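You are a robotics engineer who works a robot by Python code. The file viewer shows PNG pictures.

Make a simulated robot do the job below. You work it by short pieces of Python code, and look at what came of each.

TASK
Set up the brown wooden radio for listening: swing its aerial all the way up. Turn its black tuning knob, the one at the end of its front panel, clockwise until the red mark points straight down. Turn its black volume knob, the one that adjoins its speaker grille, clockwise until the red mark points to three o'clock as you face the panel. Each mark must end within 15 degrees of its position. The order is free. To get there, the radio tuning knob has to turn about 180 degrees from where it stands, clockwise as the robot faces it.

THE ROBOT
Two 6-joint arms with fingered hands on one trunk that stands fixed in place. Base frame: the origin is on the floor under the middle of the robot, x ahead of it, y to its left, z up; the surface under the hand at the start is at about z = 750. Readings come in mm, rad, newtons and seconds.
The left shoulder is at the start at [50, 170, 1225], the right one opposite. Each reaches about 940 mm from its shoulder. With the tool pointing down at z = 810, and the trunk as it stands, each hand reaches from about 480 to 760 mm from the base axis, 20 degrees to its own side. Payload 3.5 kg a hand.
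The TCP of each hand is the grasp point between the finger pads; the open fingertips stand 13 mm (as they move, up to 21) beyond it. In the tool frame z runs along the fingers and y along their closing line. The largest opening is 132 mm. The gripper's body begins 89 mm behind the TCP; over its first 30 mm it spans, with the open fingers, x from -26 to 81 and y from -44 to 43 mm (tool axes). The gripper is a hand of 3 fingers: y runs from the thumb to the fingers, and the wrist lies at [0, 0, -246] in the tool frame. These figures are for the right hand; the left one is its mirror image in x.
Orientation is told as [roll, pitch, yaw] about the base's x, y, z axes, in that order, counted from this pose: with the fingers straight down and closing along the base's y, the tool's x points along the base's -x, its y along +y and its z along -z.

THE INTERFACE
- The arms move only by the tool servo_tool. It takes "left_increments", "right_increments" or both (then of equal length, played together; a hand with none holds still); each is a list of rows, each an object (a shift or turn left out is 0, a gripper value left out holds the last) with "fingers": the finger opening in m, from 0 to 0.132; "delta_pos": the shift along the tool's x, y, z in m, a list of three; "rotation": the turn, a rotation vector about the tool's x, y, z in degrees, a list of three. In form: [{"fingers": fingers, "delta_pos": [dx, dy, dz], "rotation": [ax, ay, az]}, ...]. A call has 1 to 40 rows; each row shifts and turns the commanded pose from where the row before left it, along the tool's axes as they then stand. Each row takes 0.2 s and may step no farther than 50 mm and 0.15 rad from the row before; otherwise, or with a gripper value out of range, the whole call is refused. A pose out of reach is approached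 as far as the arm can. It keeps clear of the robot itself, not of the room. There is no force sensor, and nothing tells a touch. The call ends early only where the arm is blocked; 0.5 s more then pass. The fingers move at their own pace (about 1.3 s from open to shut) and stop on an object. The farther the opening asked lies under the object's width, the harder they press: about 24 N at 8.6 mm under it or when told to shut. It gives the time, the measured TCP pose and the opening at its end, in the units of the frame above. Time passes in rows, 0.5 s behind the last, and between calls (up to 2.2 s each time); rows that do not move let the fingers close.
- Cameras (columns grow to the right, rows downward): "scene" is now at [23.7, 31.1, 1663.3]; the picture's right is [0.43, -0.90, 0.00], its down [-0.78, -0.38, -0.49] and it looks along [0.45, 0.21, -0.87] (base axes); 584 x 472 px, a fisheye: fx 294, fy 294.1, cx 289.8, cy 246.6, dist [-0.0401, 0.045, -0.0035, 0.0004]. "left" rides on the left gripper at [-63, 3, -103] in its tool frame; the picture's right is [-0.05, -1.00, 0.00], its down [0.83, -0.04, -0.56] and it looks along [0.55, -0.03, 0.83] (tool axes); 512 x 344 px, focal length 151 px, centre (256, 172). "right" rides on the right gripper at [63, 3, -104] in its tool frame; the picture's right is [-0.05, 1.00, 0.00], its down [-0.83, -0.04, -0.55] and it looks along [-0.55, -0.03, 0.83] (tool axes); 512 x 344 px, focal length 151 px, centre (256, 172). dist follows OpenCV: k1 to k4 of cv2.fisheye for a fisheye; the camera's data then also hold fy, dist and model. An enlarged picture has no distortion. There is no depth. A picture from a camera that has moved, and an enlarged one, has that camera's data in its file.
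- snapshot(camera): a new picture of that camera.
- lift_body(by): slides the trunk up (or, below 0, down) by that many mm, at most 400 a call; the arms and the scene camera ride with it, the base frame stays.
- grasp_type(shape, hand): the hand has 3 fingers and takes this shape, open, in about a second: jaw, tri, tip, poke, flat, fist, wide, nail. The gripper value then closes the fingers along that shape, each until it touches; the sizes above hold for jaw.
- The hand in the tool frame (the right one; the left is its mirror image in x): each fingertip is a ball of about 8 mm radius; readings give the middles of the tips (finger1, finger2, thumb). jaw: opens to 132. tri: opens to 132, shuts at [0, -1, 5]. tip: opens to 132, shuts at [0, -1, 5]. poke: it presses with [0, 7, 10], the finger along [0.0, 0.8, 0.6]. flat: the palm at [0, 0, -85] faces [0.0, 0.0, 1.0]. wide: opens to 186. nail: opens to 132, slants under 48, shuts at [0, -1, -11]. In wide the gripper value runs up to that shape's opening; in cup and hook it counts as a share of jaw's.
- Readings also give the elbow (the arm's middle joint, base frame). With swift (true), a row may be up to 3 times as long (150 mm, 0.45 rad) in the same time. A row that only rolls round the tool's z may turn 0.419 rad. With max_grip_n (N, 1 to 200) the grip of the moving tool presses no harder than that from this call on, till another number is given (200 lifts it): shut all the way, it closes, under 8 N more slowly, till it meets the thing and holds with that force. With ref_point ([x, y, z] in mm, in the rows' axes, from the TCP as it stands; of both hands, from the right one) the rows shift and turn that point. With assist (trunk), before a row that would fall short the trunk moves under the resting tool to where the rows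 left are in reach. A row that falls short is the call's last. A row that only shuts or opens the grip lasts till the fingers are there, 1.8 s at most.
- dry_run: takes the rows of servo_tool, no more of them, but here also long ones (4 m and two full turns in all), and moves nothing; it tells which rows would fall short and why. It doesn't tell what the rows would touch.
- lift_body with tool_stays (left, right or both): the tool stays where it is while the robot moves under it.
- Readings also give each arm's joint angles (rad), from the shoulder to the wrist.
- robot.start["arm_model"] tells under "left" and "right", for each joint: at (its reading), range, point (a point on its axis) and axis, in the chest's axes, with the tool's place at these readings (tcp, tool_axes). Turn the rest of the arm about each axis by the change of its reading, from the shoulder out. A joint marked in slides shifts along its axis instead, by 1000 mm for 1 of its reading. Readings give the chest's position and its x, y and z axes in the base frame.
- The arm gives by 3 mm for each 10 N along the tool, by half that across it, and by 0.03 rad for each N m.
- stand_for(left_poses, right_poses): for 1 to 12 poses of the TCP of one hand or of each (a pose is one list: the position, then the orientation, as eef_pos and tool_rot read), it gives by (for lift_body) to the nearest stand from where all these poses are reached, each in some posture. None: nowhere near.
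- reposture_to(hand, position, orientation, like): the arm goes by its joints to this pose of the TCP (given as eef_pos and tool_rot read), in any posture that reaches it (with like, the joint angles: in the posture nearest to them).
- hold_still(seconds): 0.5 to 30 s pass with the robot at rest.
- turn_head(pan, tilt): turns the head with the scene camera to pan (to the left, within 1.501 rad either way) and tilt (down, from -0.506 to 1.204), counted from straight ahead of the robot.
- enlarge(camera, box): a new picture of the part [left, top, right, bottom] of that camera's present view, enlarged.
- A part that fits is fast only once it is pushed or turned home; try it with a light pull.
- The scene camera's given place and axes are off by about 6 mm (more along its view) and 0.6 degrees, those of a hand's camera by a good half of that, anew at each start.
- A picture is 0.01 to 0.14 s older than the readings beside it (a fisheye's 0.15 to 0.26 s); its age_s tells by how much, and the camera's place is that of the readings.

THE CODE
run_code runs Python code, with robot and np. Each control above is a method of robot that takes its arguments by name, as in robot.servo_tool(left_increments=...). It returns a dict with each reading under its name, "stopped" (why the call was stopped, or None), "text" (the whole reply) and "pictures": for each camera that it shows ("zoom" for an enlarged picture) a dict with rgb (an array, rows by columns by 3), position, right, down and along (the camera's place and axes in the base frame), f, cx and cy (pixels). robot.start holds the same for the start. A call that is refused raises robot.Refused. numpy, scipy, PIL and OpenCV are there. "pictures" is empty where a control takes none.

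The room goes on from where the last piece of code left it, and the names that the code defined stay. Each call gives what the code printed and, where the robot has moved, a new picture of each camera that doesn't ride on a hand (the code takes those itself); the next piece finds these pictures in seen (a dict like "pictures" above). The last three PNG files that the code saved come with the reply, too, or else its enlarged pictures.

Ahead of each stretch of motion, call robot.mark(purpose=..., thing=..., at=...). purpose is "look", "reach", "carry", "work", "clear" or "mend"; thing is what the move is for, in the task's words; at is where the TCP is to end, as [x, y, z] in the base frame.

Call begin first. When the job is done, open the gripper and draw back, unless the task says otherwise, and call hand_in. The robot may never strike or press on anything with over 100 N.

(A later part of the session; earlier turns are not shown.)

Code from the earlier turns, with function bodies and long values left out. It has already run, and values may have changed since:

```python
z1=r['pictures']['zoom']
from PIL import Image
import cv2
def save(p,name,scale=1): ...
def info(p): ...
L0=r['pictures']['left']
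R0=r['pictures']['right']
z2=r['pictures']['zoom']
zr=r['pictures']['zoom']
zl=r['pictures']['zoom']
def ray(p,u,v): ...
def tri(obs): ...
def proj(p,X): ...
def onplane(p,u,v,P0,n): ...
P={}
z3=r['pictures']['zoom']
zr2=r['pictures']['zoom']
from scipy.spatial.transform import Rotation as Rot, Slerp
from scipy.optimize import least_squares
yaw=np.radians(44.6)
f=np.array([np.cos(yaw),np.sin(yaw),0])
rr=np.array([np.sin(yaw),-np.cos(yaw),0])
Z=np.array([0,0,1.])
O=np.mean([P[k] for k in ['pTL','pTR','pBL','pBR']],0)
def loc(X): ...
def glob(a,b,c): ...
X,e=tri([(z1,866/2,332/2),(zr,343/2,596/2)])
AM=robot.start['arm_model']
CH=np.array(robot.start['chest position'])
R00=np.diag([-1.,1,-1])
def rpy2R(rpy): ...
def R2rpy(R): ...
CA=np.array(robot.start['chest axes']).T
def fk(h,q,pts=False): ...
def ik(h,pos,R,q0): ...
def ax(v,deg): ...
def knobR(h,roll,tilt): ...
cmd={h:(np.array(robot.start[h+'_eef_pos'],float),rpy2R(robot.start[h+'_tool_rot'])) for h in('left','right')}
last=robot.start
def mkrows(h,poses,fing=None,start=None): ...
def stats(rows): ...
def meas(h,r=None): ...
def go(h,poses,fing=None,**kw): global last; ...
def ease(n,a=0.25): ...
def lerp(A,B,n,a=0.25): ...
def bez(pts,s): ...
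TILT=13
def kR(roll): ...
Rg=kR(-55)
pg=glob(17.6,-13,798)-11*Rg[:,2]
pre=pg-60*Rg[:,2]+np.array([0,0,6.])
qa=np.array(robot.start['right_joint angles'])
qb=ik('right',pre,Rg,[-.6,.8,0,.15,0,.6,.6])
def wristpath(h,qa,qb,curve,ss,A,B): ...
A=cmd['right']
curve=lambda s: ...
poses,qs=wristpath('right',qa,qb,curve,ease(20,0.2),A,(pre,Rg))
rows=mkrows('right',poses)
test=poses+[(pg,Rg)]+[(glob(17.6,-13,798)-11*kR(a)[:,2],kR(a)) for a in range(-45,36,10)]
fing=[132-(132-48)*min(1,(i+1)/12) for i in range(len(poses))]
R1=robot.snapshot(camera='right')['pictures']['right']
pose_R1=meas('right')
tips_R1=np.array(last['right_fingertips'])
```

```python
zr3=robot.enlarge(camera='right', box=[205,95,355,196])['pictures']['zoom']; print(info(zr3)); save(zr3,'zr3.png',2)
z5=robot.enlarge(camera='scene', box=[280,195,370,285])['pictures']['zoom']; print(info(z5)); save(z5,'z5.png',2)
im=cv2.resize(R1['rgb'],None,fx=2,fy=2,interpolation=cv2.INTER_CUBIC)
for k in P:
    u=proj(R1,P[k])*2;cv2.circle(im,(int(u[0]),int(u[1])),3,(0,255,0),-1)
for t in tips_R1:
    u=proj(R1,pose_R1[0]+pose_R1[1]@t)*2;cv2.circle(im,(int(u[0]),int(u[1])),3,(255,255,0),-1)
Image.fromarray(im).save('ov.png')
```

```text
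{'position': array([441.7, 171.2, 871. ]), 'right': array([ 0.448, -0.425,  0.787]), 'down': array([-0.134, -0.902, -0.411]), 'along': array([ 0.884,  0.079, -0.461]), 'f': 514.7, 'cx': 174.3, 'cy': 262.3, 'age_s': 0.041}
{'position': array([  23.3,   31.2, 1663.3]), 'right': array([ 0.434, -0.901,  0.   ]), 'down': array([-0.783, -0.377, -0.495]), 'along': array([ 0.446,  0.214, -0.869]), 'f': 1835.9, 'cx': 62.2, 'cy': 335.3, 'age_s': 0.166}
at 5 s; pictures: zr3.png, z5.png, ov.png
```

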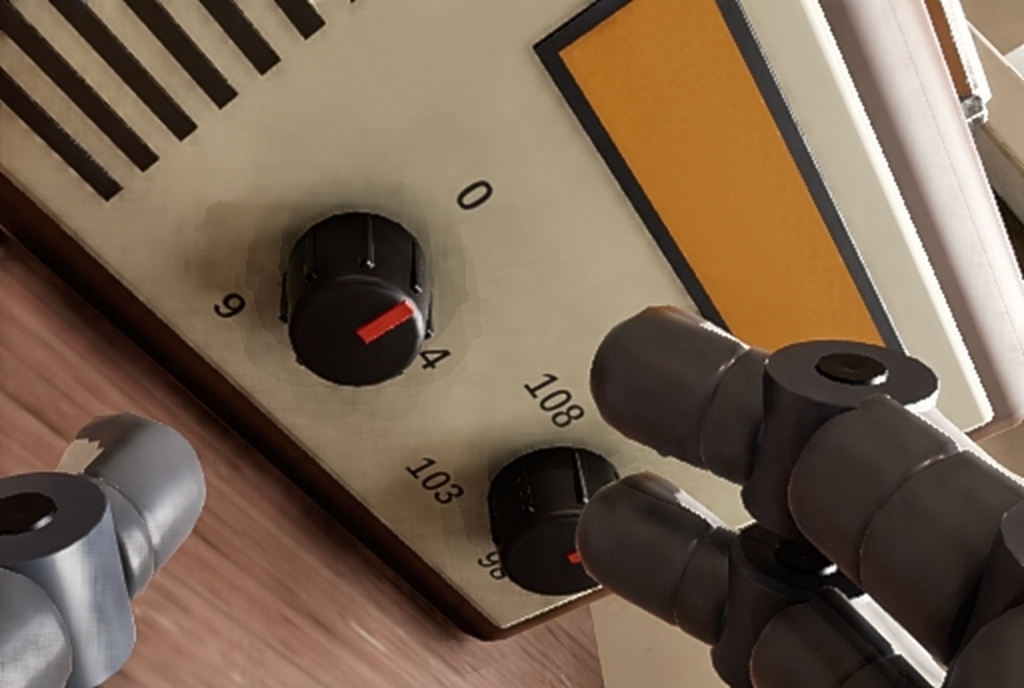

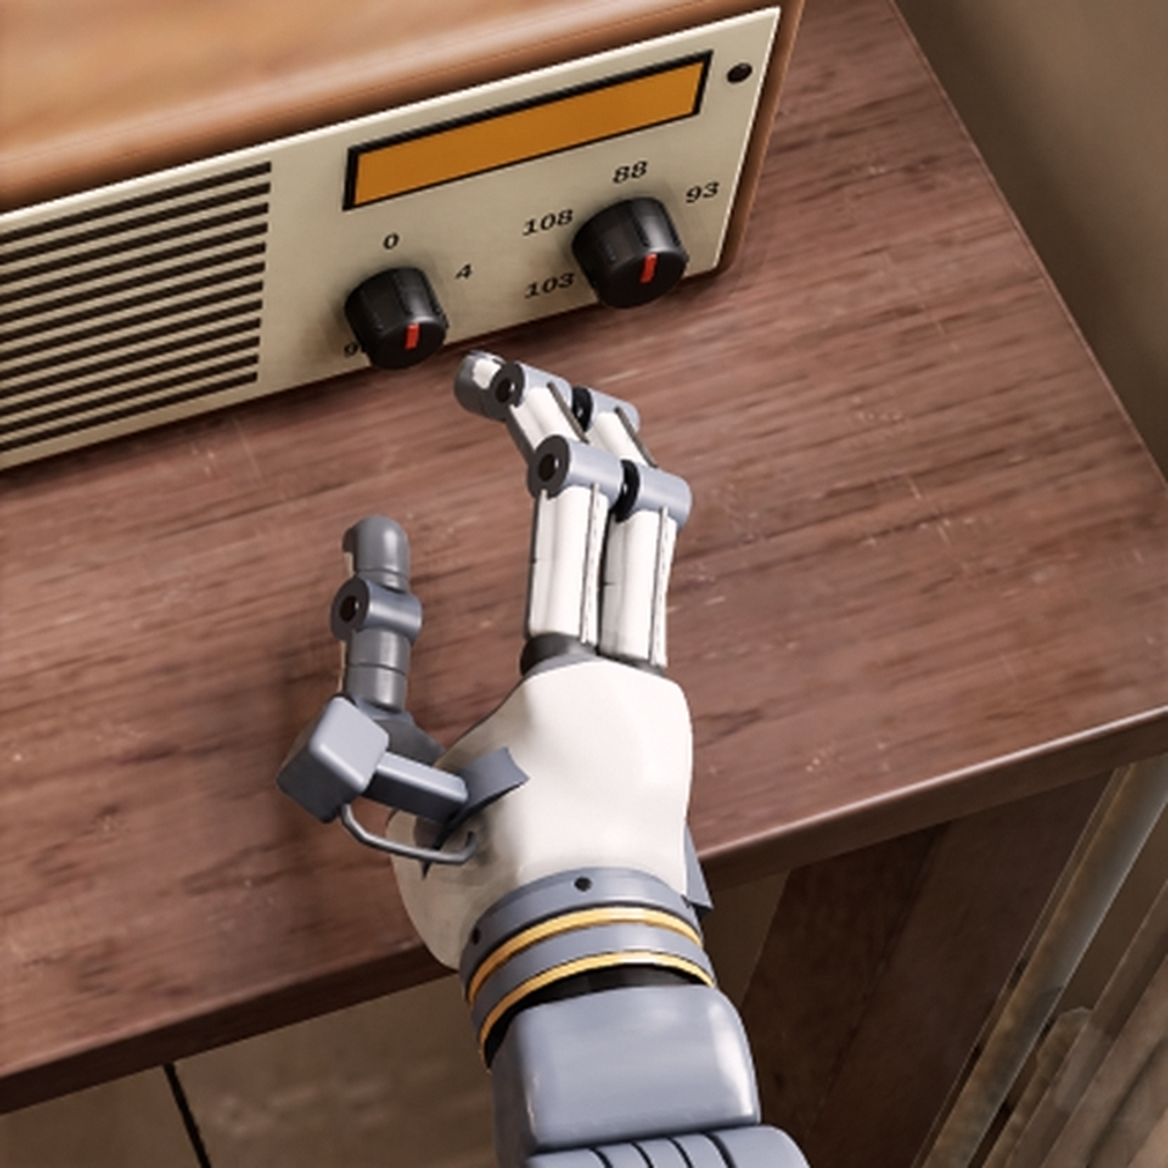

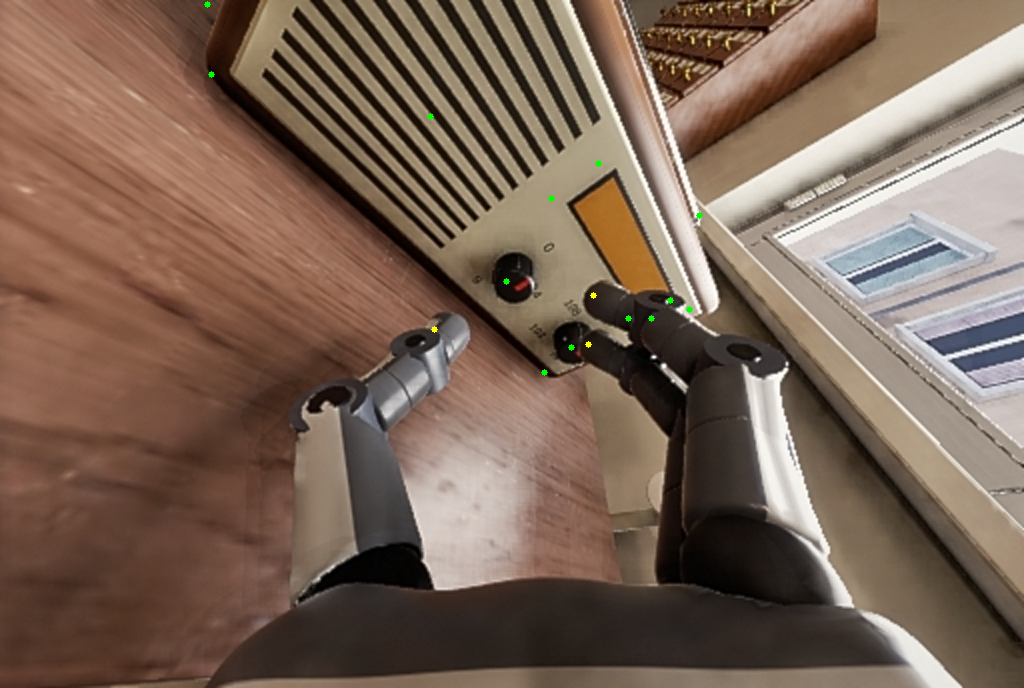

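```python
views={'z1':(z1,'s',None),'z3':(z3,'s',None),'z5':(z5,'s',None),'z2':(z2,'s',None),'zr':(zr,'r',0),'zr2':(zr2,'r',0),'R0':(R0,'r',0),'zl':(zl,'l',0),'L0':(L0,'l',0),'R1':(R1,'r',1),'zr3':(zr3,'r',1)}
OBS={ # name: [(view,u,v)] in 2x px
'atip':[('z1',143,478),('zr',814,233),('zl',301,104)],
'apiv':[('z1',878,295),('zr',346,605),('zr3',975,108)],
'pTL':[('z1',236,746),('zr',675,84)],
'pTR':[('z1',994,542),('zr',227,505),('z3',886,336),('zr3',993,420),('z5',779,8)],
'pBL':[('z1',253,954),('zr',527,110),('R1',230,75)],
'pBR':[('z1',943,762),('zr',188,455),('z3',811,643),('zr2',145,569),('zr3',497,628)],
'vmark':[('z3',450,726),('zr2',513,153),('zr3',386,322),('z5',412,335)],
'tmark':[('z3',731,646),('zr2',245,424),('z5',649,268)],
'led':[('z3',838,413),('zr2',259,646),('z5',739,72)],
'dTL':[('z3',373,503),('zr2',766,201),('R1',616,168)],
'dTR':[('z3',807,387),('zr2',317,628)],
'dBL':[('z3',368,577),('zr2',708,181),('zr3',533,47)],
'dBR':[('z3',792,462),('zr2',282,592)],
'L0':[('z3',426,613),('zr2',601,235),('zr3',475,195),('z5',391,241)],
'L4':[('z3',512,650),('zr2',466,311),('zr3',434,357),('z5',464,271)],
'L9':[('z3',378,742),('zr3',230,305)],
'L108':[('z3',611,591),('zr2',395,410),('zr3',555,400),('z5',548,222)],
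'L103':[('z3',613,663),('zr3',435,480),('z5',549,286)],
'L88':[('z3',709,531),('zr2',325,507)],
'L93':[('z3',795,555),('zr2',216,573)],
'gBR':[('zr3',115,196),('z3',266,773),('zr2',669,62)],
'gTR':[('R1',596,120),('z3',282,524),('zr2',878,99)],
'gBL':[('R1',264,74),('z1',277,931)],
'knot':[('z1',140,885),('zl',143,408)],
'knot2':[('z1',235,437),('zr',601,471)],
'pip1':[('z5',548,465),('R1',743,351)],
'dip1':[('z5',506,384),('zr3',852,369)],
'dipT':[('z5',346,607),('zr3',18,512)],
}
PLANE=['pTL','pTR','pBL','pBR','L0','L4','L9','L108','L103','L88','L93','gBR','gTR','gBL']
W=lambda pose,t: pose[0]+pose[1]@np.array(t,float)
KNOWN=[(W(pose_R1,[11.7,32.1,4.8]),[('zr3',655,372),('z5',486,384)]),(W(pose_R1,[-11.7,32.1,4.8]),[('zr3',637,535)]),(W(pose_R1,[0,-32.5,4.6]),[('zr3',138,482),('z5',377,548)])]
def corr(p,e):
    B=np.column_stack([p['right'],p['down'],p['along']]);B2=B@Rot.from_rotvec(e[3:]).as_matrix()
    q=dict(p);q['position']=p['position']+B@e[:3];q['right'],q['down'],q['along']=B2.T;return q
def BA(verbose=True):
    global E,X,PL
    names=list(OBS);x0=[tri([(views[v][0],u/2,w/2) for v,u,w in OBS[n]])[0] for n in names]
    stops=sorted({v[2] for v in views.values() if v[2] is not None})
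    def unpack(x): return {'s':x[:6],'r':x[6:12],'l':x[12:18]},x[18:20],x[20:20+6*len(stops)].reshape(-1,6),x[20+6*len(stops):].reshape(-1,3)
    def res(x,show=False):
        E,pl,S,Xs=unpack(x);C={k:corr(p,E[c]+(S[stops.index(s)] if s is not None else 0)) for k,(p,c,s) in views.items()};out=[]
        for n,Xn in zip(names,Xs):
            es=[]
            for v,u,w in OBS[n]:
                e=(proj(C[v],Xn)*2-[u,w]);es.append((v,e.round(1).tolist()));out+=list(e/2.)
            if show: print(n,loc(Xn).round(1),es)
            if n in PLANE: out.append(((Xn-O)@np.array([np.cos(pl[0]),np.sin(pl[0]),0])-pl[1])/0.5)
        for Xn,ob in KNOWN:
            for v,u,w in ob:
                e=(proj(C[v],Xn)*2-[u,w]);out+=list(e/4.)
                if show: print('known',v,e)
        out+=list(E['s']/[4,4,6,.007,.007,.007])+list(E['r']/[2.5,2.5,3,.004,.004,.004])+list(E['l']/[2.5,2.5,3,.004,.004,.004])
        out+=list((S/[.4,.4,.4,.002,.002,.002]).ravel())
        return np.array(out)
    s=least_squares(res,np.r_[np.zeros(18),yaw,0,np.zeros(6*len(stops)),np.ravel(x0)],loss='soft_l1',x_scale='jac')
    E,PL,S,Xs=unpack(s.x);X=dict(zip(names,Xs))
    res(s.x,verbose);print(E,np.degrees(PL[0]),PL[1],S)
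BA()
for n in('pip1','dip1','dipT'): print(n,pose_R1[1].T@(X[n]-pose_R1[0]))
```

```text
atip [-131.6   76.7  918.3] [('z1', [-1.6, -1.0]), ('zr', [-2.7, -2.0]), ('zl', [0.3, -0.3])]
apiv [114.7  77.9 916.9] [('z1', [-2.2, 0.2]), ('zr', [0.5, 1.2]), ('zr3', [0.6, 1.2])]
pTL [-127.8   -8.7  887.6] [('z1', [0.5, -0.1]), ('zr', [-0.3, -1.4])]
pTR [125.   -6.5 886.3] [('z1', [-0.5, 1.1]), ('zr', [0.1, -1.6]), ('z3', [1.2, 0.8]), ('zr3', [0.2, -1.4]), ('z5', [1.2, -0.1])]
pBL [-127.6   -8.6  767.2] [('z1', [1.6, 1.8]), ('zr', [2.9, -1.7]), ('R1', [0.8, 0.1])]
pBR [125.8  -5.6 766. ] [('z1', [-3.6, 0.1]), ('zr', [-1.1, -2.6]), ('z3', [0.2, 1.1]), ('zr2', [-0.9, -0.1]), ('zr3', [2.2, 0.2])]
vmark [ 16.8 -28.  809.3] [('z3', [0.5, 0.1]), ('zr2', [0.3, 0.3]), ('zr3', [-0.1, -0.4]), ('z5', [0.2, 0.9])]
tmark [ 88.8 -27.5 809.9] [('z3', [0.5, -0.0]), ('zr2', [0.5, 0.1]), ('z5', [-0.1, 0.4])]
led [116.6  -7.  862.8] [('z3', [0.5, 0.2]), ('zr2', [0.7, 0.2]), ('z5', [0.1, 0.3])]
dTL [  0.6  -7.8 876.9] [('z3', [1.0, -0.5]), ('zr2', [0.4, -0.5]), ('R1', [-1.2, 0.2])]
dTR [106.2  -6.9 876.5] [('z3', [-1.3, -1.1]), ('zr2', [-1.6, -0.4])]
dBL [  0.6  -8.5 849.6] [('z3', [-0.2, 0.6]), ('zr2', [-0.7, 0.4]), ('zr3', [-0.0, -0.6])]
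dBR [106.4  -7.7 849.8] [('z3', [-0.8, -0.7]), ('zr2', [-0.9, -0.3])]
L0 [ 16.5  -8.1 828.7] [('z3', [-0.4, -0.2]), ('zr2', [0.7, 0.3]), ('zr3', [-0.3, 0.6]), ('z5', [0.2, -0.6])]
L4 [ 40.9  -7.9 803.3] [('z3', [0.6, -0.6]), ('zr2', [1.0, 0.5]), ('zr3', [-0.8, -0.2]), ('z5', [0.5, 0.3])]
L9 [  7.6  -7.9 779.5] [('z3', [-0.7, -0.7]), ('zr3', [-0.0, 0.6])]
L108 [ 65.   -7.7 816.8] [('z3', [0.4, -0.7]), ('zr2', [0.2, 0.1]), ('zr3', [-0.8, 0.0]), ('z5', [-0.2, -0.5])]
L103 [ 69.3  -7.4 784.2] [('z3', [0.2, 1.3]), ('zr3', [-0.3, -0.4]), ('z5', [0.2, -2.1])]
L88 [ 88.5  -7.3 829.8] [('z3', [-0.1, 0.3]), ('zr2', [0.3, 0.6])]
L93 [113.9  -7.  809.7] [('z3', [-0.2, -0.1]), ('zr2', [-0.2, 0.1])]
gBR [-21.4  -8.2 779.2] [('zr3', [-0.0, -0.4]), ('z3', [-0.3, 0.4]), ('zr2', [-0.1, 0.7])]
gTR [-21.8  -8.1 878.5] [('R1', [1.0, 1.3]), ('z3', [-1.2, -0.3]), ('zr2', [-0.2, -0.1])]
gBL [-119.2   -8.8  778.7] [('R1', [0.2, -0.2]), ('z1', [0.1, 0.4])]
knot [-154.9   40.5  753.4] [('z1', [1.2, -0.6]), ('zl', [-0.8, 0.7])]
knot2 [-65.7 225.6 754.2] [('z1', [0.1, 0.2]), ('zr', [0.4, 0.3])]
pip1 [  13.2 -119.9  879.9] [('z5', [-0.2, -0.1]), ('R1', [0.0, 0.2])]
dip1 [ 16.1 -87.  868.6] [('z5', [0.6, 0.3]), ('zr3', [-0.1, -0.2])]
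dipT [-26.7 -96.3 792.4] [('z5', [0.6, 0.1]), ('zr3', [-0.1, -0.2])]
known zr3 [3.213 2.225]
known z5 [-4.55   0.311]
known zr3 [0.279 1.298]
known zr3 [-2.593  0.354]
known z5 [-2.575 -3.865]
{'s': array([ 0.078, -1.577,  4.474, -0.002,  0.002, -0.011]), 'r': array([-5.525, -1.052, -5.717,  0.001,  0.002, -0.002]), 'l': array([-1.868,  0.973,  0.631, -0.003, -0.003, -0.001])} 45.0472304783161 -7.890881511879229 [[-0.126 -0.041 -0.02   0.    -0.001 -0.001]
 [ 0.024  0.039 -0.016 -0.     0.001  0.   ]]
pip1 [ 20.2    53.399 -45.279]
dip1 [ 19.059  46.901 -11.039]
dipT [  8.75  -40.267 -15.199]
at 5 s; pictures: none, as the robot has not moved
```

```python
cR=lambda p: corr(p,E['r']); cS=lambda p: corr(p,E['s']); cL=lambda p: corr(p,E['l'])
# re-base the local frame on the fitted panel
yaw=PL[0]; O=O+PL[1]*np.array([np.cos(yaw),np.sin(yaw),0]); f=np.array([np.cos(yaw),np.sin(yaw),0]); rr=np.array([np.sin(yaw),-np.cos(yaw),0])
for n in X: print(n,loc(X[n]).round(1),end='; ')
def circ(ns):
    pts=np.array([loc(X[n])[[0,2]] for n in ns]);s=least_squares(lambda c:np.linalg.norm(pts-c[:2],axis=1)-c[2],[*pts.mean(0),25]);return s.x
print();print(circ(['L0','L4','L9']),circ(['L88','L93','L108','L103']))
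p0,Rr=pose_R1
pipT=Rr.T@(onplane(cR(R1),327/2,400/2,W(pose_R1,[9.5,0,0]),Rr[:,0])-p0);print('pipT',pipT)
def drawknob(im,p,sc,c,R,b,col=(0,255,0)):
    pts=np.array([proj(p,glob(c[0]+R*np.sin(a),b,c[1]+R*np.cos(a)))*sc for a in np.linspace(0,2*np.pi,60)])
    cv2.polylines(im,[np.round(pts*8).astype(np.int32)],True,col,1,cv2.LINE_AA,3)
KV=np.array([16.4,803.3]);KT=np.array([88.5,803.3])
ims=[]
for p,box in((cR(zr3),(240,170,680,620)),(cR(zr2),(180,90,620,540)),(cS(z3),(350,450,790,900))):
    im=cv2.resize(p['rgb'],None,fx=2,fy=2,interpolation=cv2.INTER_CUBIC);im=(255*(im/255.)**.6).astype(np.uint8)
    for c,R in((KV,12.5),(KT,14)):
        drawknob(im,p,2,c,R,-19);drawknob(im,p,2,c,R,-1,(255,255,0))
    ims.append(im[box[1]:box[3],box[0]:box[2]])
Image.fromarray(np.hstack(ims)).save('k.png')
```

```text
atip [-131.    85.6  918.3]; apiv [115.3  84.9 916.9]; pTL [-127.9    0.2  887.6]; pTR [124.9   0.5 886.3]; pBL [-127.7    0.2  767.2]; pBR [125.7   1.3 766. ]; vmark [ 16.6 -20.2 809.3]; tmark [ 88.6 -20.3 809.9]; led [116.5  -0.  862.8]; dTL [  0.6   0.1 876.9]; dTR [106.2   0.2 876.5]; dBL [  0.5  -0.6 849.6]; dBR [106.4  -0.7 849.8]; L0 [ 16.4  -0.3 828.7]; L4 [ 40.8  -0.3 803.3]; L9 [  7.6  -0.1 779.5]; L108 [ 64.9  -0.3 816.8]; L103 [ 69.3  -0.1 784.2]; L88 [ 88.5  -0.1 829.8]; L93 [113.8  -0.  809.7]; gBR [-21.4  -0.1 779.2]; gTR [-21.8  -0.  878.5]; gBL [-119.3    0.   778.7]; knot [-154.5   49.6  753.4]; knot2 [-63.9 234.  754.2]; pip1 [  12.3 -112.1  879.9]; dip1 [ 15.4 -79.2 868.6]; dipT [-27.5 -88.2 792.4]; 
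[ 15.524 803.485  25.278] [ 87.922 803.169  26.661]
pipT [  9.5   -56.763 -45.591]
at 5 s; pictures: k.png
```

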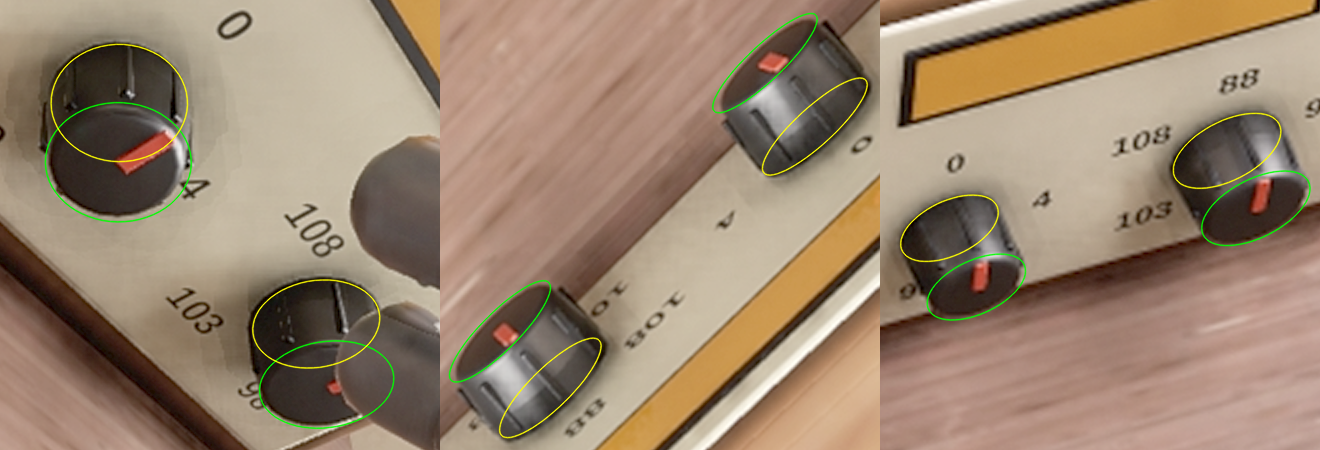

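```python
pose0=(np.array(robot.start['right_eef_pos']),rpy2R(robot.start['right_tool_rot']))
for nm,u,v,x in(('pip1',781,359,20.2),('dip1',742,301,19.5),('pipT',318,402,9.5),('dipT',327,347,8.8)):
    print(nm,pose0[1].T@(onplane(cR(R0),u/2,v/2,W(pose0,[x,0,0]),pose0[1][:,0])-pose0[0]))
TZ=754.
def gR(roll,ty,tx): return ax(f,roll)@np.column_stack([Z,rr,f])@ax([1,0,0],tx)@ax([0,1,0],-ty)
def gpose(K,roll,ty,tx,b=-12.3):
    R=gR(roll,ty,tx);return (glob(K[0],b,K[1])-R@np.array([0,1.4,5.]),R)
def clear(pose,pip):
    p,R=pose;zs=[]
    for xs,y in(((-20,20),pip),((-9.5,9.5),-pip-1)):
        zs.append(min(W(pose,[x,y,-45.5])[2] for x in xs)-9.3*np.sqrt(1-R[2,0]**2)-TZ)
    zs.append(min(W(pose,[x,y,-95])[2] for x in(-26,26) for y in(-44,44))-TZ)
    return np.round(zs,1)
def depths(pose,R_):
    yf=np.sqrt((R_+8)**2-144)+1.4
    return np.round([loc(W(pose,t))[1] for t in([12,yf,5],[-12,yf,5],[0,1.4-R_-8,5])],1)
for r0,r1,ty,t0,t1 in((-50,40,14,0,0),(-50,40,13,-4,4),(-50,40,13,4,-4),(-50,41,12,5,-6),(-50,41,12,-5,6)):
    print(r0,r1,ty,t0,t1)
    for roll,tx in((r0,t0),(r1,t1)):
        ps=gpose(KT,roll,ty,tx);print('   ',clear(ps,49),clear(ps,52.5),depths(ps,14),ik('right',*ps,[-.4,.9,0,.15,-.5,.7,1.8]), 'el',np.degrees(np.arcsin(ps[1][2,2])).round(1))
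```

```text
pip1 [ 20.2    59.624 -50.869]
dip1 [ 19.5    70.727 -18.624]
pipT [  9.5   -58.971 -48.634]
dipT [  8.8   -71.793 -19.671]
-50 40 14 0 0
    [73.9  4.6 13.9] [76.6  1.9 13.9] [ -9.4 -15.2 -12.3] [-0.471  0.857  0.     0.166 -0.234  0.569  0.862] el -8.9
    [ 7.  78.4 21.1] [ 4.7 80.7 21.1] [ -9.4 -15.2 -12.3] [-0.299  0.905  0.     0.186 -1.051  0.75   3.052] el -10.7
-50 40 13 -4 4
    [70.4  1.5  7.3] [73.1 -1.2  7.3] [-10.9 -16.3 -10.8] [-0.487  0.834  0.     0.175 -0.133  0.648  0.795] el -5.3
    [ 4.1 75.5 15.2] [ 1.8 77.7 15.2] [ -8.3 -13.7 -13.8] [-0.28   0.892  0.     0.198 -1.044  0.839  3.02 ] el -7.4
-50 40 13 4 -4
    [76.   6.8 18.3] [78.7  4.1 18.3] [ -8.3 -13.7 -13.8] [-0.44   0.875  0.     0.162 -0.424  0.533  1.005] el -11.3
    [ 8.7 79.9 24.4] [ 6.4 82.1 24.4] [-10.9 -16.3 -10.8] [-0.329  0.908  0.     0.175 -0.983  0.663  3.024] el -12.5
-50 41 12 5 -6
    [76.   6.9 18.6] [78.7  4.3 18.6] [ -8.2 -13.2 -14.2] [-0.427  0.878  0.     0.163 -0.496  0.541  1.061] el -11.5
    [ 8.7 80.9 25.1] [ 6.4 83.1 25.1] [-11.7 -16.7 -10. ] [-0.345  0.906  0.     0.171 -0.93   0.626  3.009] el -12.9
-50 41 12 -5 6
    [69.1  0.3  4.8] [71.8 -2.4  4.8] [-11.4 -16.4 -10.4] [-0.486  0.826  0.     0.178 -0.134  0.68   0.799] el -3.9
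    [ 1.6 74.1 10.9] [-0.7 76.4 10.9] [ -7.9 -12.9 -14.6] [-0.272  0.881  0.     0.206 -1.026  0.89   3.01 ] el -5.2
at 5 s; pictures: none, as the robot has not moved
```

```python
r=robot.snapshot(camera='right');print(r.keys());print(r['text'])
pc=r['pictures']['right'];print(pc['position'])
for nm,p,ps in(('R0',R0,pose0),('R1',R1,pose_R1),('now',pc,pose_R1)):
    print(nm,ps[1].T@(p['position']-ps[0]),ps[1].T@p['along'],ps[1].T@p['right'])
print(robot.dry_run(right_increments=[{'delta_pos':[0,0,0]}])['text'])
print([W(pose_R1,t).round(1) for t in tips_R1],[W(cmd['right'],t).round(1) for t in tips_R1])
```

```text
dict_keys(['stopped', 'text', 'taken', 'pictures'])
taken
[441.7 171.2 871. ]
R0 [  62.     2.8 -105. ] [-0.553 -0.03   0.832] [-0.051  0.999  0.002]
R1 [  62.105    2.712 -103.023] [-0.553 -0.027  0.833] [-0.051  0.999 -0.002]
now [  62.105    2.712 -103.023] [-0.553 -0.027  0.833] [-0.051  0.999 -0.002]
every row is in reach
right fingertips at the last pose, as now bent (base frame): [[561.0, 183.0, 849.0], [571.0, 166.0, 835.0], [537.0, 199.0, 789.0]]
[array([561.9, 183.9, 849.7]), array([571.4, 167.2, 837.1]), array([538.7, 200.2, 790.5])] [array([561.6, 184. , 846.6]), array([571.3, 167.3, 834. ]), array([538.7, 200.3, 787.4])]
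at 5 s; pictures: scene
```

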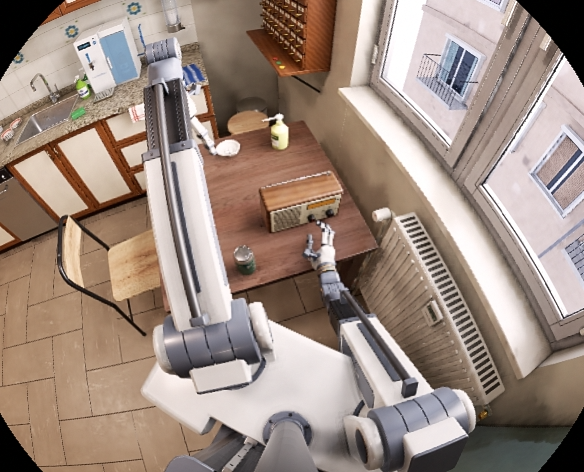

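```python
cmd['right']=(cmd['right'][0]+np.array([-.4,-.6,2.]),cmd['right'][1])
KV=np.array([16.3,803.3]);KT=np.array([88.3,803.3])
G=gpose(KV,-47,14,2,b=-12.5)
print(clear(G,52.5),depths(G,12.5),loc(G[0]),loc(cmd['right'][0]))
A=cmd['right'];sl=Slerp([0,1],Rot.from_matrix([A[1],G[1]]))
poses=[(bez([A[0],G[0]-30*f+2*Z,G[0]],s),sl(min(1,s*1.4)).as_matrix()) for s in ease(7,0.35)]
for p,R in poses: print(loc(p).round(1),clear((p,R),54))
robot.mark(purpose='reach',thing='volume knob',at=G[0].round(0).tolist())
r=go('right',poses,38)
def look(tag,box=[200,105,330,192],sbox=[285,195,355,265]):
    a=robot.enlarge(camera='right', box=box)['pictures']['zoom'];save(a,f'r_{tag}.png',2)
    b=robot.enlarge(camera='scene', box=sbox)['pictures']['zoom'];save(b,f's_{tag}.png',1.5)
    return a,b
a2,b2=look('2');pose2=meas('right');tips2=np.array(last['right_fingertips'])
def overlay(p,name,K=None,tips=None,pose=None,sc=2):
    im=cv2.resize(p['rgb'],None,fx=sc,fy=sc,interpolation=cv2.INTER_CUBIC);im=(255*(im/255.)**.6).astype(np.uint8)
    for c,R in((KV,12.5),(KT,14)):
        drawknob(im,p,sc,c,R,-18.7);drawknob(im,p,sc,c,R,-1,(255,255,0))
    for n in X:
        if n[0] in 'Ldgp' and n[:3] not in('pip','dip'):
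            u=proj(p,X[n])*sc
            if np.abs(u).max()<5000: cv2.circle(im,(int(u[0]),int(u[1])),2,(0,0,255),-1)
    if tips is not None:
        for t in tips:
            Xw=W(pose,t);u=proj(p,Xw)*sc;cv2.circle(im,(int(u[0]),int(u[1])),int(8*sc*p['f']/((Xw-p['position'])@p['along'])),(0,255,255),1)
    Image.fromarray(im).save(name)
overlay(cR(a2),'r_2.png',tips=tips2,pose=pose2)
```

```text
[76.1  5.5 18. ] [ -9.  -14.8 -13.2] [ 14.577 -17.397 803.226] [  5.418 -75.04  816.893]
[  6.6 -71.3 815.4] [93.2 10.9 25.9]
[  8.9 -63.1 812.3] [89.4  9.1 23.8]
[ 11.3 -52.3 809. ] [84.9  7.4 21.8]
[ 13.1 -41.3 806.4] [81.1  6.5 20.4]
[ 14.2 -30.1 804.5] [78.5  5.7 19.3]
[ 14.5 -21.4 803.5] [77.5  4.7 18.4]
[ 14.6 -17.4 803.2] [77.2  4.4 18. ]
stopped None t 6.9 loc [ 15.  -16.4 803. ] err(loc) [ 0.4  1.  -0.2] rot err [-0.1  -0.06 -0.21]
 width 38.7 tips [[11.7, 26.8, 5.4], [-11.8, 27.4, 4.8], [-0.1, -28.6, 3.9]] q [-0.616, 0.85, 0.0, 0.148, -0.016, 0.532, 0.742] chest [1.4, 1.6, 1223.9]
at 7 s; pictures: scene, s_2.png, r_2.png
```

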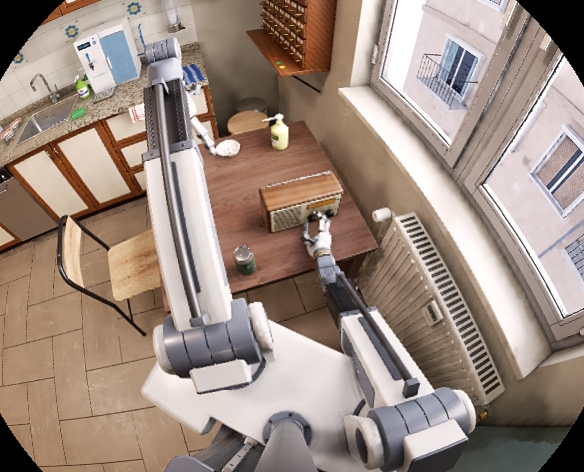

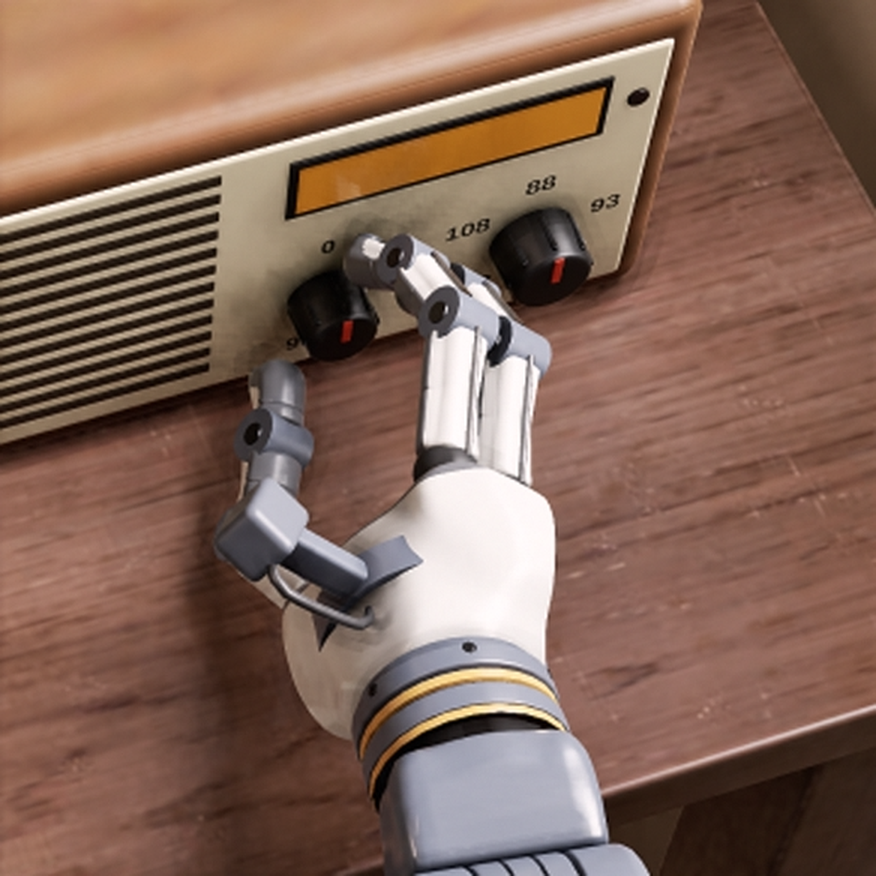

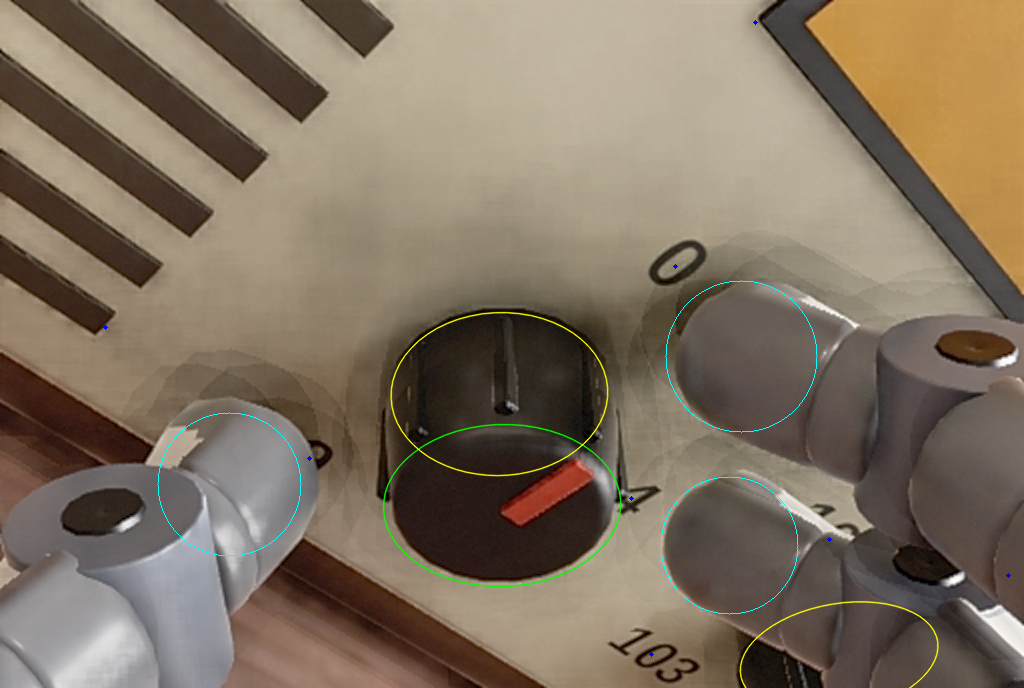

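```python
robot.mark(purpose='work',thing='volume knob',at=gpose(KV,44,14,-2,b=-12.5)[0].round(0).tolist())
r=go('right',[cmd['right']],0,max_grip_n=12)
a3,b3=look('3');pose3=meas('right');tips3=np.array(last['right_fingertips'])
overlay(cR(a3),'r_3.png',tips=tips3,pose=pose3)
R3=robot.snapshot(camera='right')['pictures']['right'];save(R3,'R3.png',2)
def markang(p,K,verbose=False):
    im=p['rgb'].astype(int);m=(im[...,0]>110)&(im[...,0]>1.7*im[...,1])&(im[...,0]>1.7*im[...,2])
    vs,us=np.nonzero(m)
    if not len(us): return None
    pts=np.array([loc(onplane(p,u,v,glob(0,-20,0),f))[[0,2]] for u,v in zip(us,vs)])-K
    pts=pts[np.linalg.norm(pts,axis=1)<15]
    if len(pts)<5: return None
    c=pts.mean(0);w,V=np.linalg.eigh(np.cov(pts.T));d=V[:,1]*np.sign(V[:,1]@c)
    return dict(n=len(pts),centroid=c.round(1),ang_c=round(np.degrees(np.arctan2(c[0],c[1])),1),ang_axis=round(np.degrees(np.arctan2(d[0],d[1])),1),size=np.sqrt(12*w).round(1))
print(markang(cR(a2),KV),markang(cR(a3),KV),markang(cR(zr3),KV),markang(cS(z3),KV),markang(cS(z3),KT),sep='\n')
```

```text
stopped None t 8.6 loc [ 14.6 -16.5 802.7] err(loc) [ 0.   0.9 -0.5] rot err [-0.06 -0.13 -0.28]
 width 16.4 tips [[11.8, 15.2, 5.5], [-12.3, 14.7, 5.3], [-0.1, -16.6, 4.4]] q [-0.616, 0.85, 0.0, 0.148, -0.016, 0.532, 0.742] chest [1.4, 1.6, 1223.9]
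{'n': 434, 'centroid': array([0.3, 6.7]), 'ang_c': np.float64(2.9), 'ang_axis': np.float64(-1.0), 'size': array([ 2.6, 10.4])}
{'n': 412, 'centroid': array([0.4, 6.7]), 'ang_c': np.float64(3.2), 'ang_axis': np.float64(-0.2), 'size': array([2.6, 9.7])}
{'n': 213, 'centroid': array([0.1, 5.8]), 'ang_c': np.float64(1.5), 'ang_axis': np.float64(-0.3), 'size': array([ 2.9, 10. ])}
{'n': 72, 'centroid': array([0.3, 6.6]), 'ang_c': np.float64(2.8), 'ang_axis': np.float64(-1.4), 'size': array([ 2.8, 11.1])}
{'n': 75, 'centroid': array([0.1, 7.4]), 'ang_c': np.float64(1.1), 'ang_axis': np.float64(-1.5), 'size': array([ 2.8, 12.6])}
at 9 s; pictures: scene, s_3.png, r_3.png, R3.png
```

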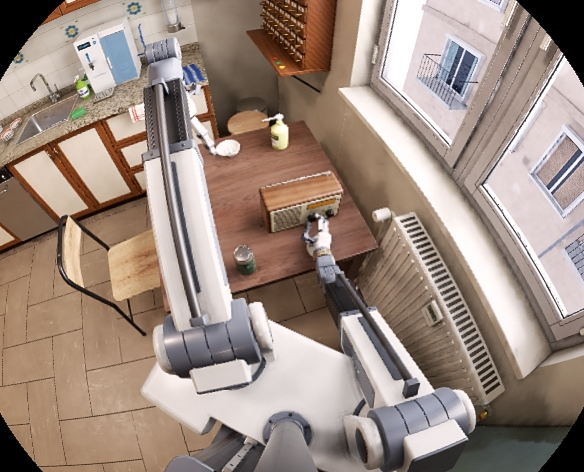

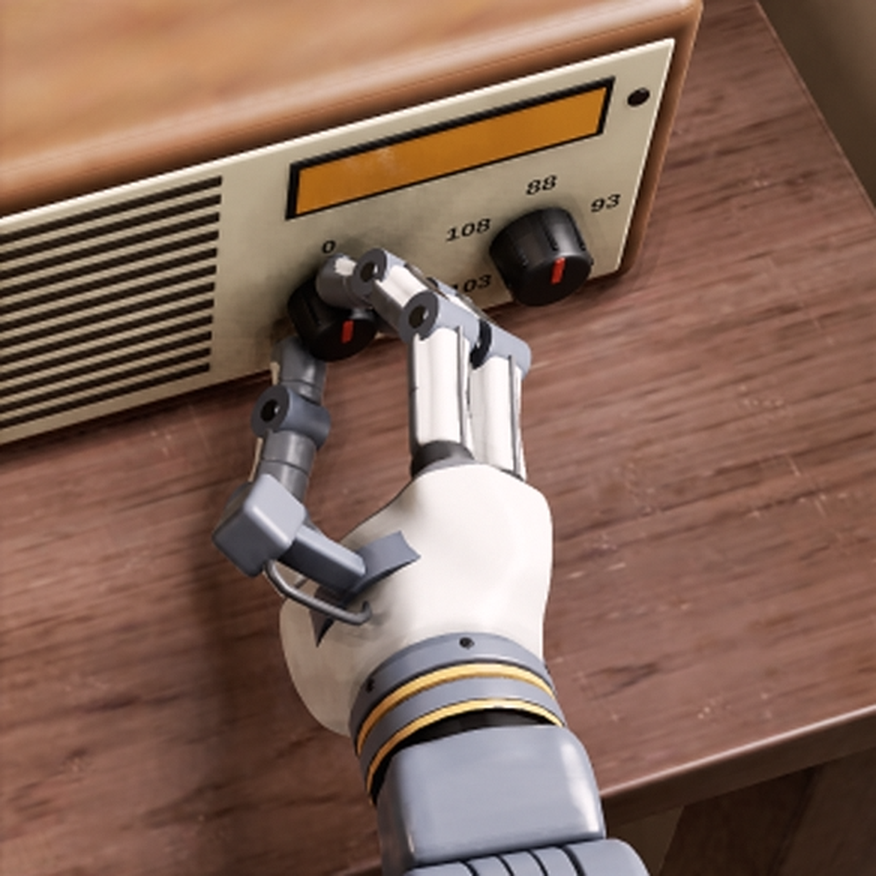

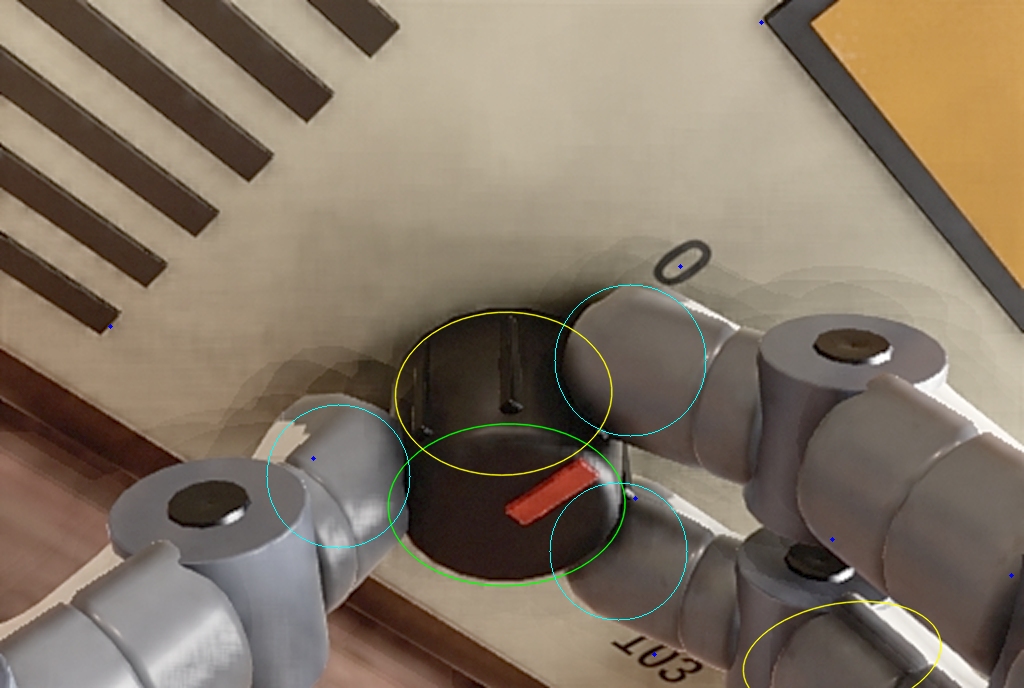

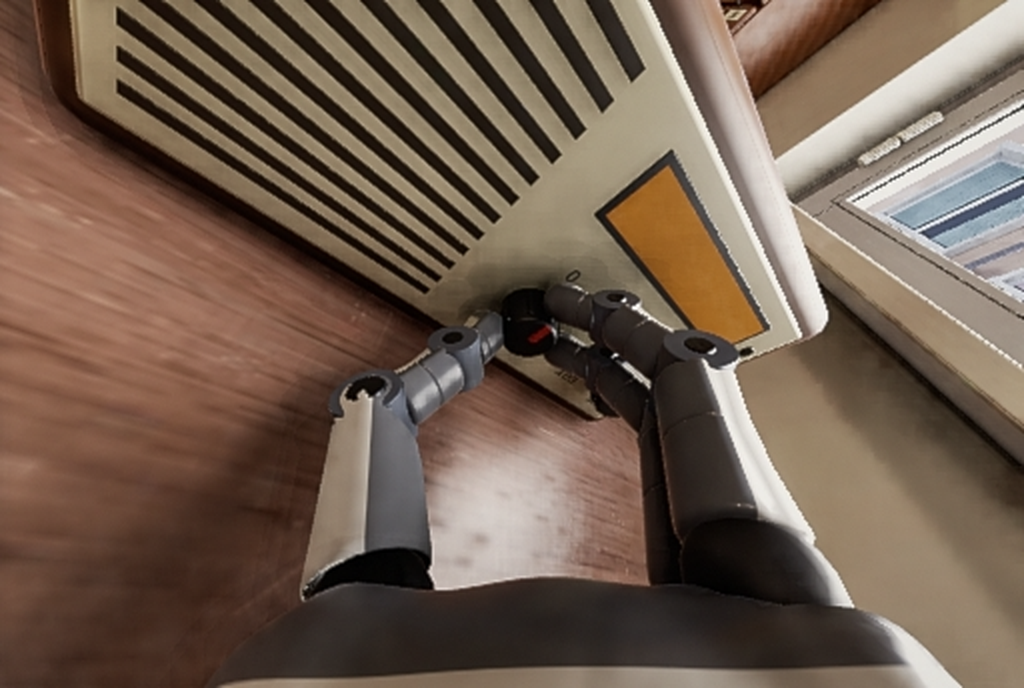

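```python
for nm,u,v,x in(('pip1',699,345,20.2),('pipT',364,390,9.5)):
    print(nm,pose3[1].T@(onplane(cR(R3),u/2,v/2,W(pose3,[x,0,0]),pose3[1][:,0])-pose3[0]))
def stroke(K,r0,r1,ty,t0,t1,n,b=-12.5): return [gpose(K,r0+(r1-r0)*s,ty,t0+(t1-t0)*s,b) for s in ease(n,0.25)]
poses=stroke(KV,-47,44,14,2,-2,15)
rows=mkrows('right',poses);print(stats(rows));d=robot.dry_run(right_increments=rows)['text'];print(d)
if d.startswith('every row'):
    r=go('right',poses)
    a4,b4=look('4');pose4=meas('right');tips4=np.array(last['right_fingertips'])
    overlay(cR(a4),'r_4.png',tips=tips4,pose=pose4)
    print(markang(cR(a4),KV),markang(cS(b4),KV))
```

```text
pip1 [ 20.2    45.241 -41.677]
pipT [  9.5   -47.883 -42.224]
(15, np.float64(0.2), np.float64(0.129))
every row is in reach
right fingertips at the last pose, as now bent (base frame): [[615.0, 210.0, 802.0], [599.0, 218.0, 785.0], [591.0, 230.0, 816.0]]
stopped None t 12.0 loc [ 16.  -18.2 804.5] err(loc) [-0.  -0.9 -0.8] rot err [ 0.09  0.05 -0.26]
 width 14.5 tips [[11.8, 15.2, 5.5], [-12.8, 15.6, 5.0], [0.3, -16.2, 4.7]] q [-0.449, 0.876, 0.0, 0.159, -0.841, 0.654, 2.983] chest [1.5, 1.4, 1224.0]
{'n': 606, 'centroid': array([7.8, 0. ]), 'ang_c': np.float64(89.7), 'ang_axis': np.float64(89.6), 'size': array([ 3.4, 10.6])} {'n': 72, 'centroid': array([7.4, 0.3]), 'ang_c': np.float64(87.4), 'ang_axis': np.float64(93.2), 'size': array([3.5, 9.5])}
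at 12 s; pictures: scene, s_4.png, r_4.png
```

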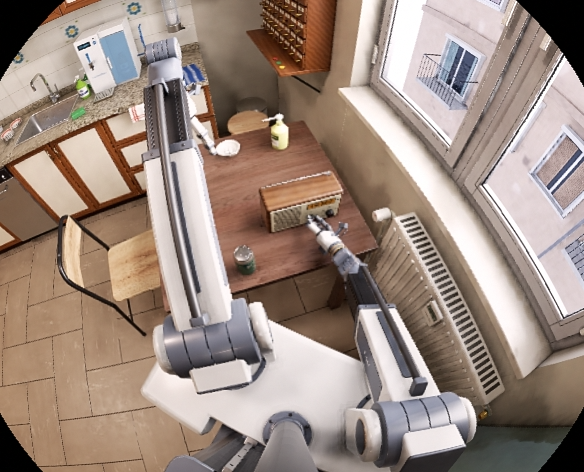

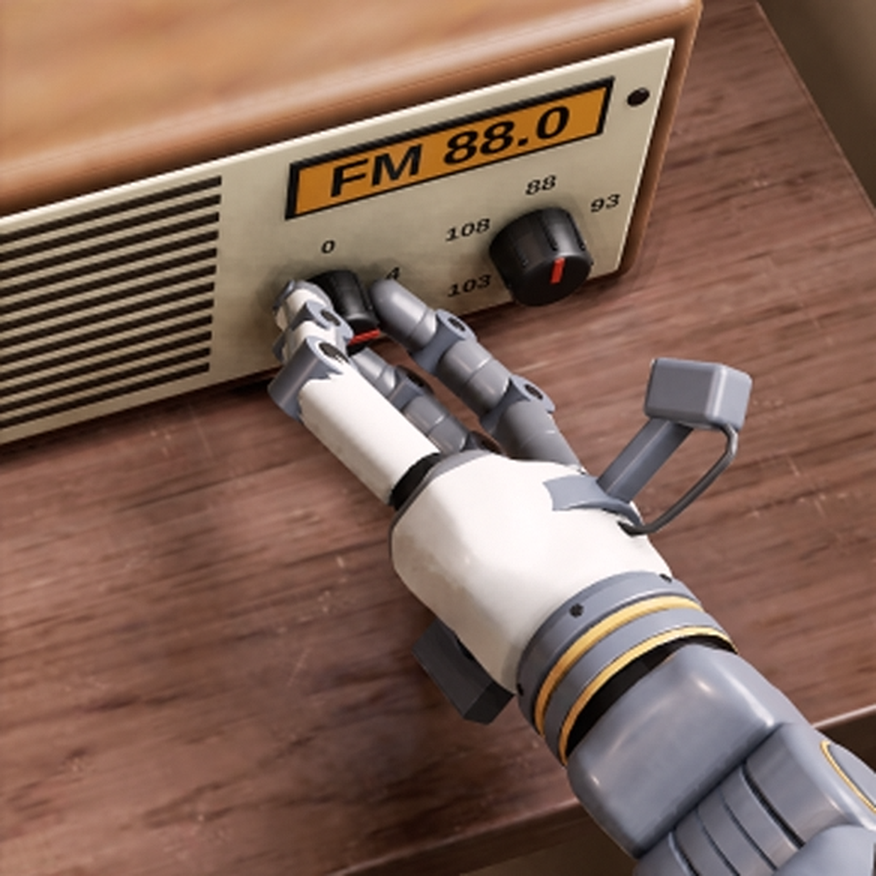

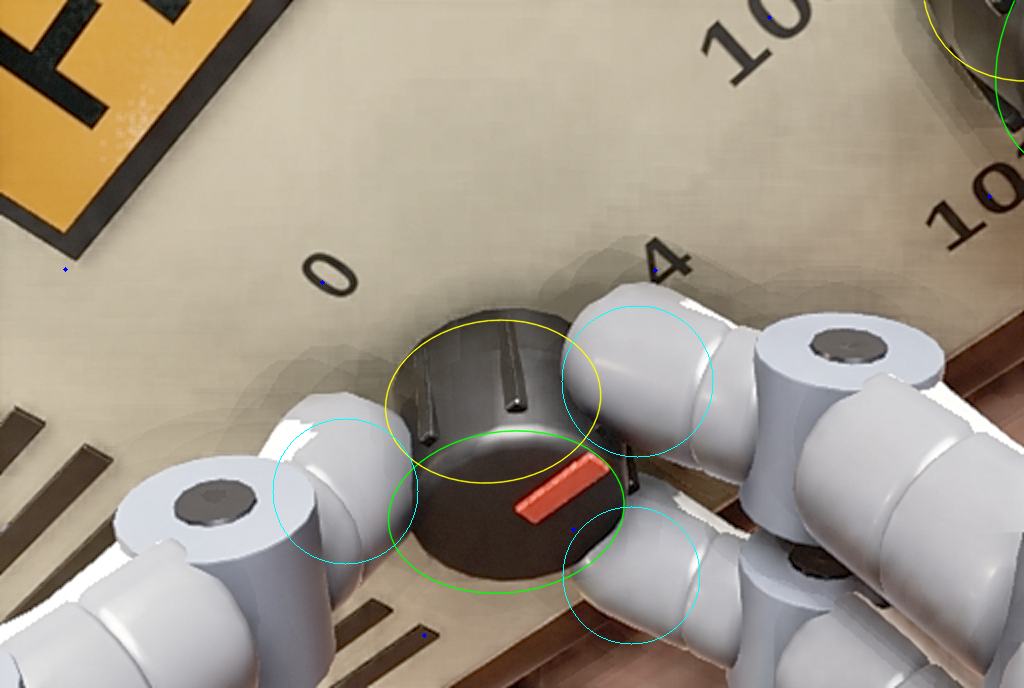

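```python
for r0,t0,r1,t1 in((-53,5,37,0),(-54,6,37,0),(-53,5,38,0)):
    a=gpose(KT,r0,14,t0,-12.5);b=gpose(KT,r1,14,t1,-12.5)
    print(clear(a,53.5),clear(a,47.5),depths(a,14),clear(b,51.5),depths(b,14),ik('right',*b,[-.4,.9,0,.15,-.5,.7,1.8]))
print('model vs reading',ik('right',*cmd['right'],[-.4,.9,0,.15,-.5,.7,1.8]),last['right_joint angles'])
def transfer(n=16):
    out=[]
    for s in ease(n,0.2):
        # back off along the axis, cross over while rolling back, go in again
        c=bez([[KV[0],-12.5,0],[KV[0],-55,4],[KV[0],-60,10],[KT[0],-60,10],[KT[0],-55,4],[KT[0],-12.5,0]],s)
        u=np.clip((s-.03)/.85,0,1)
        out.append(gpose([c[0],803.3+c[2]],44+(-53-44)*u,14,-2+7*u,c[1]))
    return out
poses=transfer(18)
for ps in poses:
    tp=[loc(W(ps,t)) for t in([12,28,5],[-12,28,5],[0,-28,5])]
    def dk(t,K,R_): return np.hypot(max(0,np.hypot(t[0]-K[0],t[2]-K[1])-R_),max(0,-20-t[1]))-8
    print(loc(ps[0]).round(1),clear(ps,53),round(min(dk(t,KV,13.5) for t in tp),1),round(min(dk(t,KT,15) for t in tp),1))
rows=mkrows('right',poses+stroke(KT,-53,38,14,5,0,15));print(stats(rows));print(robot.dry_run(right_increments=rows)['text'])
```

```text
[82.5  2.5 19.7] [77.7  7.3 19.7] [ -8.  -13.8 -14.4] [ 7.5 78.3 22.8] [ -9.6 -15.4 -12.5] [-0.304  0.906  0.     0.184 -1.044  0.734  2.998]
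[83.8  2.7 20.9] [79.   7.5 20.9] [ -7.7 -13.5 -14.8] [ 7.5 78.3 22.8] [ -9.6 -15.4 -12.5] [-0.304  0.906  0.     0.184 -1.044  0.734  2.998]
[82.5  2.5 19.7] [77.7  7.3 19.7] [ -8.  -13.8 -14.4] [ 6.8 78.9 22.3] [ -9.6 -15.4 -12.5] [-0.303  0.906  0.     0.184 -1.047  0.739  3.016]
model vs reading [-0.449  0.877  0.     0.16  -0.849  0.655  2.987] [-0.449, 0.876, 0.0, 0.159, -0.841, 0.654, 2.983]
[ 16.  -21.2 805.6] [ 3.3 84.8 21.9] 7.1 22.8
[ 16.  -28.  806.4] [ 5.9 83.8 23.8] 7.4 21.8
[ 16.6 -36.7 807.5] [11.4 80.7 27.9] 10.7 21.4
[ 18.5 -44.7 808.8] [18.5 76.8 33.2] 16.8 22.5
[ 22.1 -50.7 809.9] [26.2 72.3 38.9] 20.5 23.8
[ 27.5 -55.1 810.8] [34.1 67.3 45. ] 23.2 24.8
[ 34.4 -58.1 811.5] [41.9 61.7 51.1] 25.6 25.4
[ 42.3 -59.8 811.8] [49.2 55.2 53.9] 27.6 25.7
[ 50.9 -60.4 811.8] [55.9 48.  48.7] 28.4 25.6
[ 59.5 -59.8 811.4] [62.  40.3 43.6] 28.3 25.1
[ 67.5 -58.1 810.8] [67.6 32.6 38.6] 29.1 23.9
[ 74.5 -55.2 809.8] [72.8 24.9 33.8] 31.2 21.8
[ 80.  -50.8 808.5] [77.5 17.6 29.4] 33.9 18.7
[ 83.8 -44.7 807.1] [81.6 10.8 25.3] 36.5 14.2
[ 85.9 -36.7 805.6] [84.5  5.3 22.1] 38.3 9.1
[ 86.6 -28.1 804.4] [83.3  4.1 20.9] 37.5 6.6
[ 86.7 -21.3 803.6] [82.5  3.3 20.1] 37.5 6.0
[ 86.7 -17.5 803.3] [82.1  2.9 19.7] 37.7 5.7
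(33, np.float64(8.7), np.float64(0.13))
every row is in reach
right fingertips at the last pose, as now bent (base frame): [[666.0, 160.0, 804.0], [652.0, 166.0, 785.0], [641.0, 180.0, 814.0]]
at 12 s; pictures: scene
```

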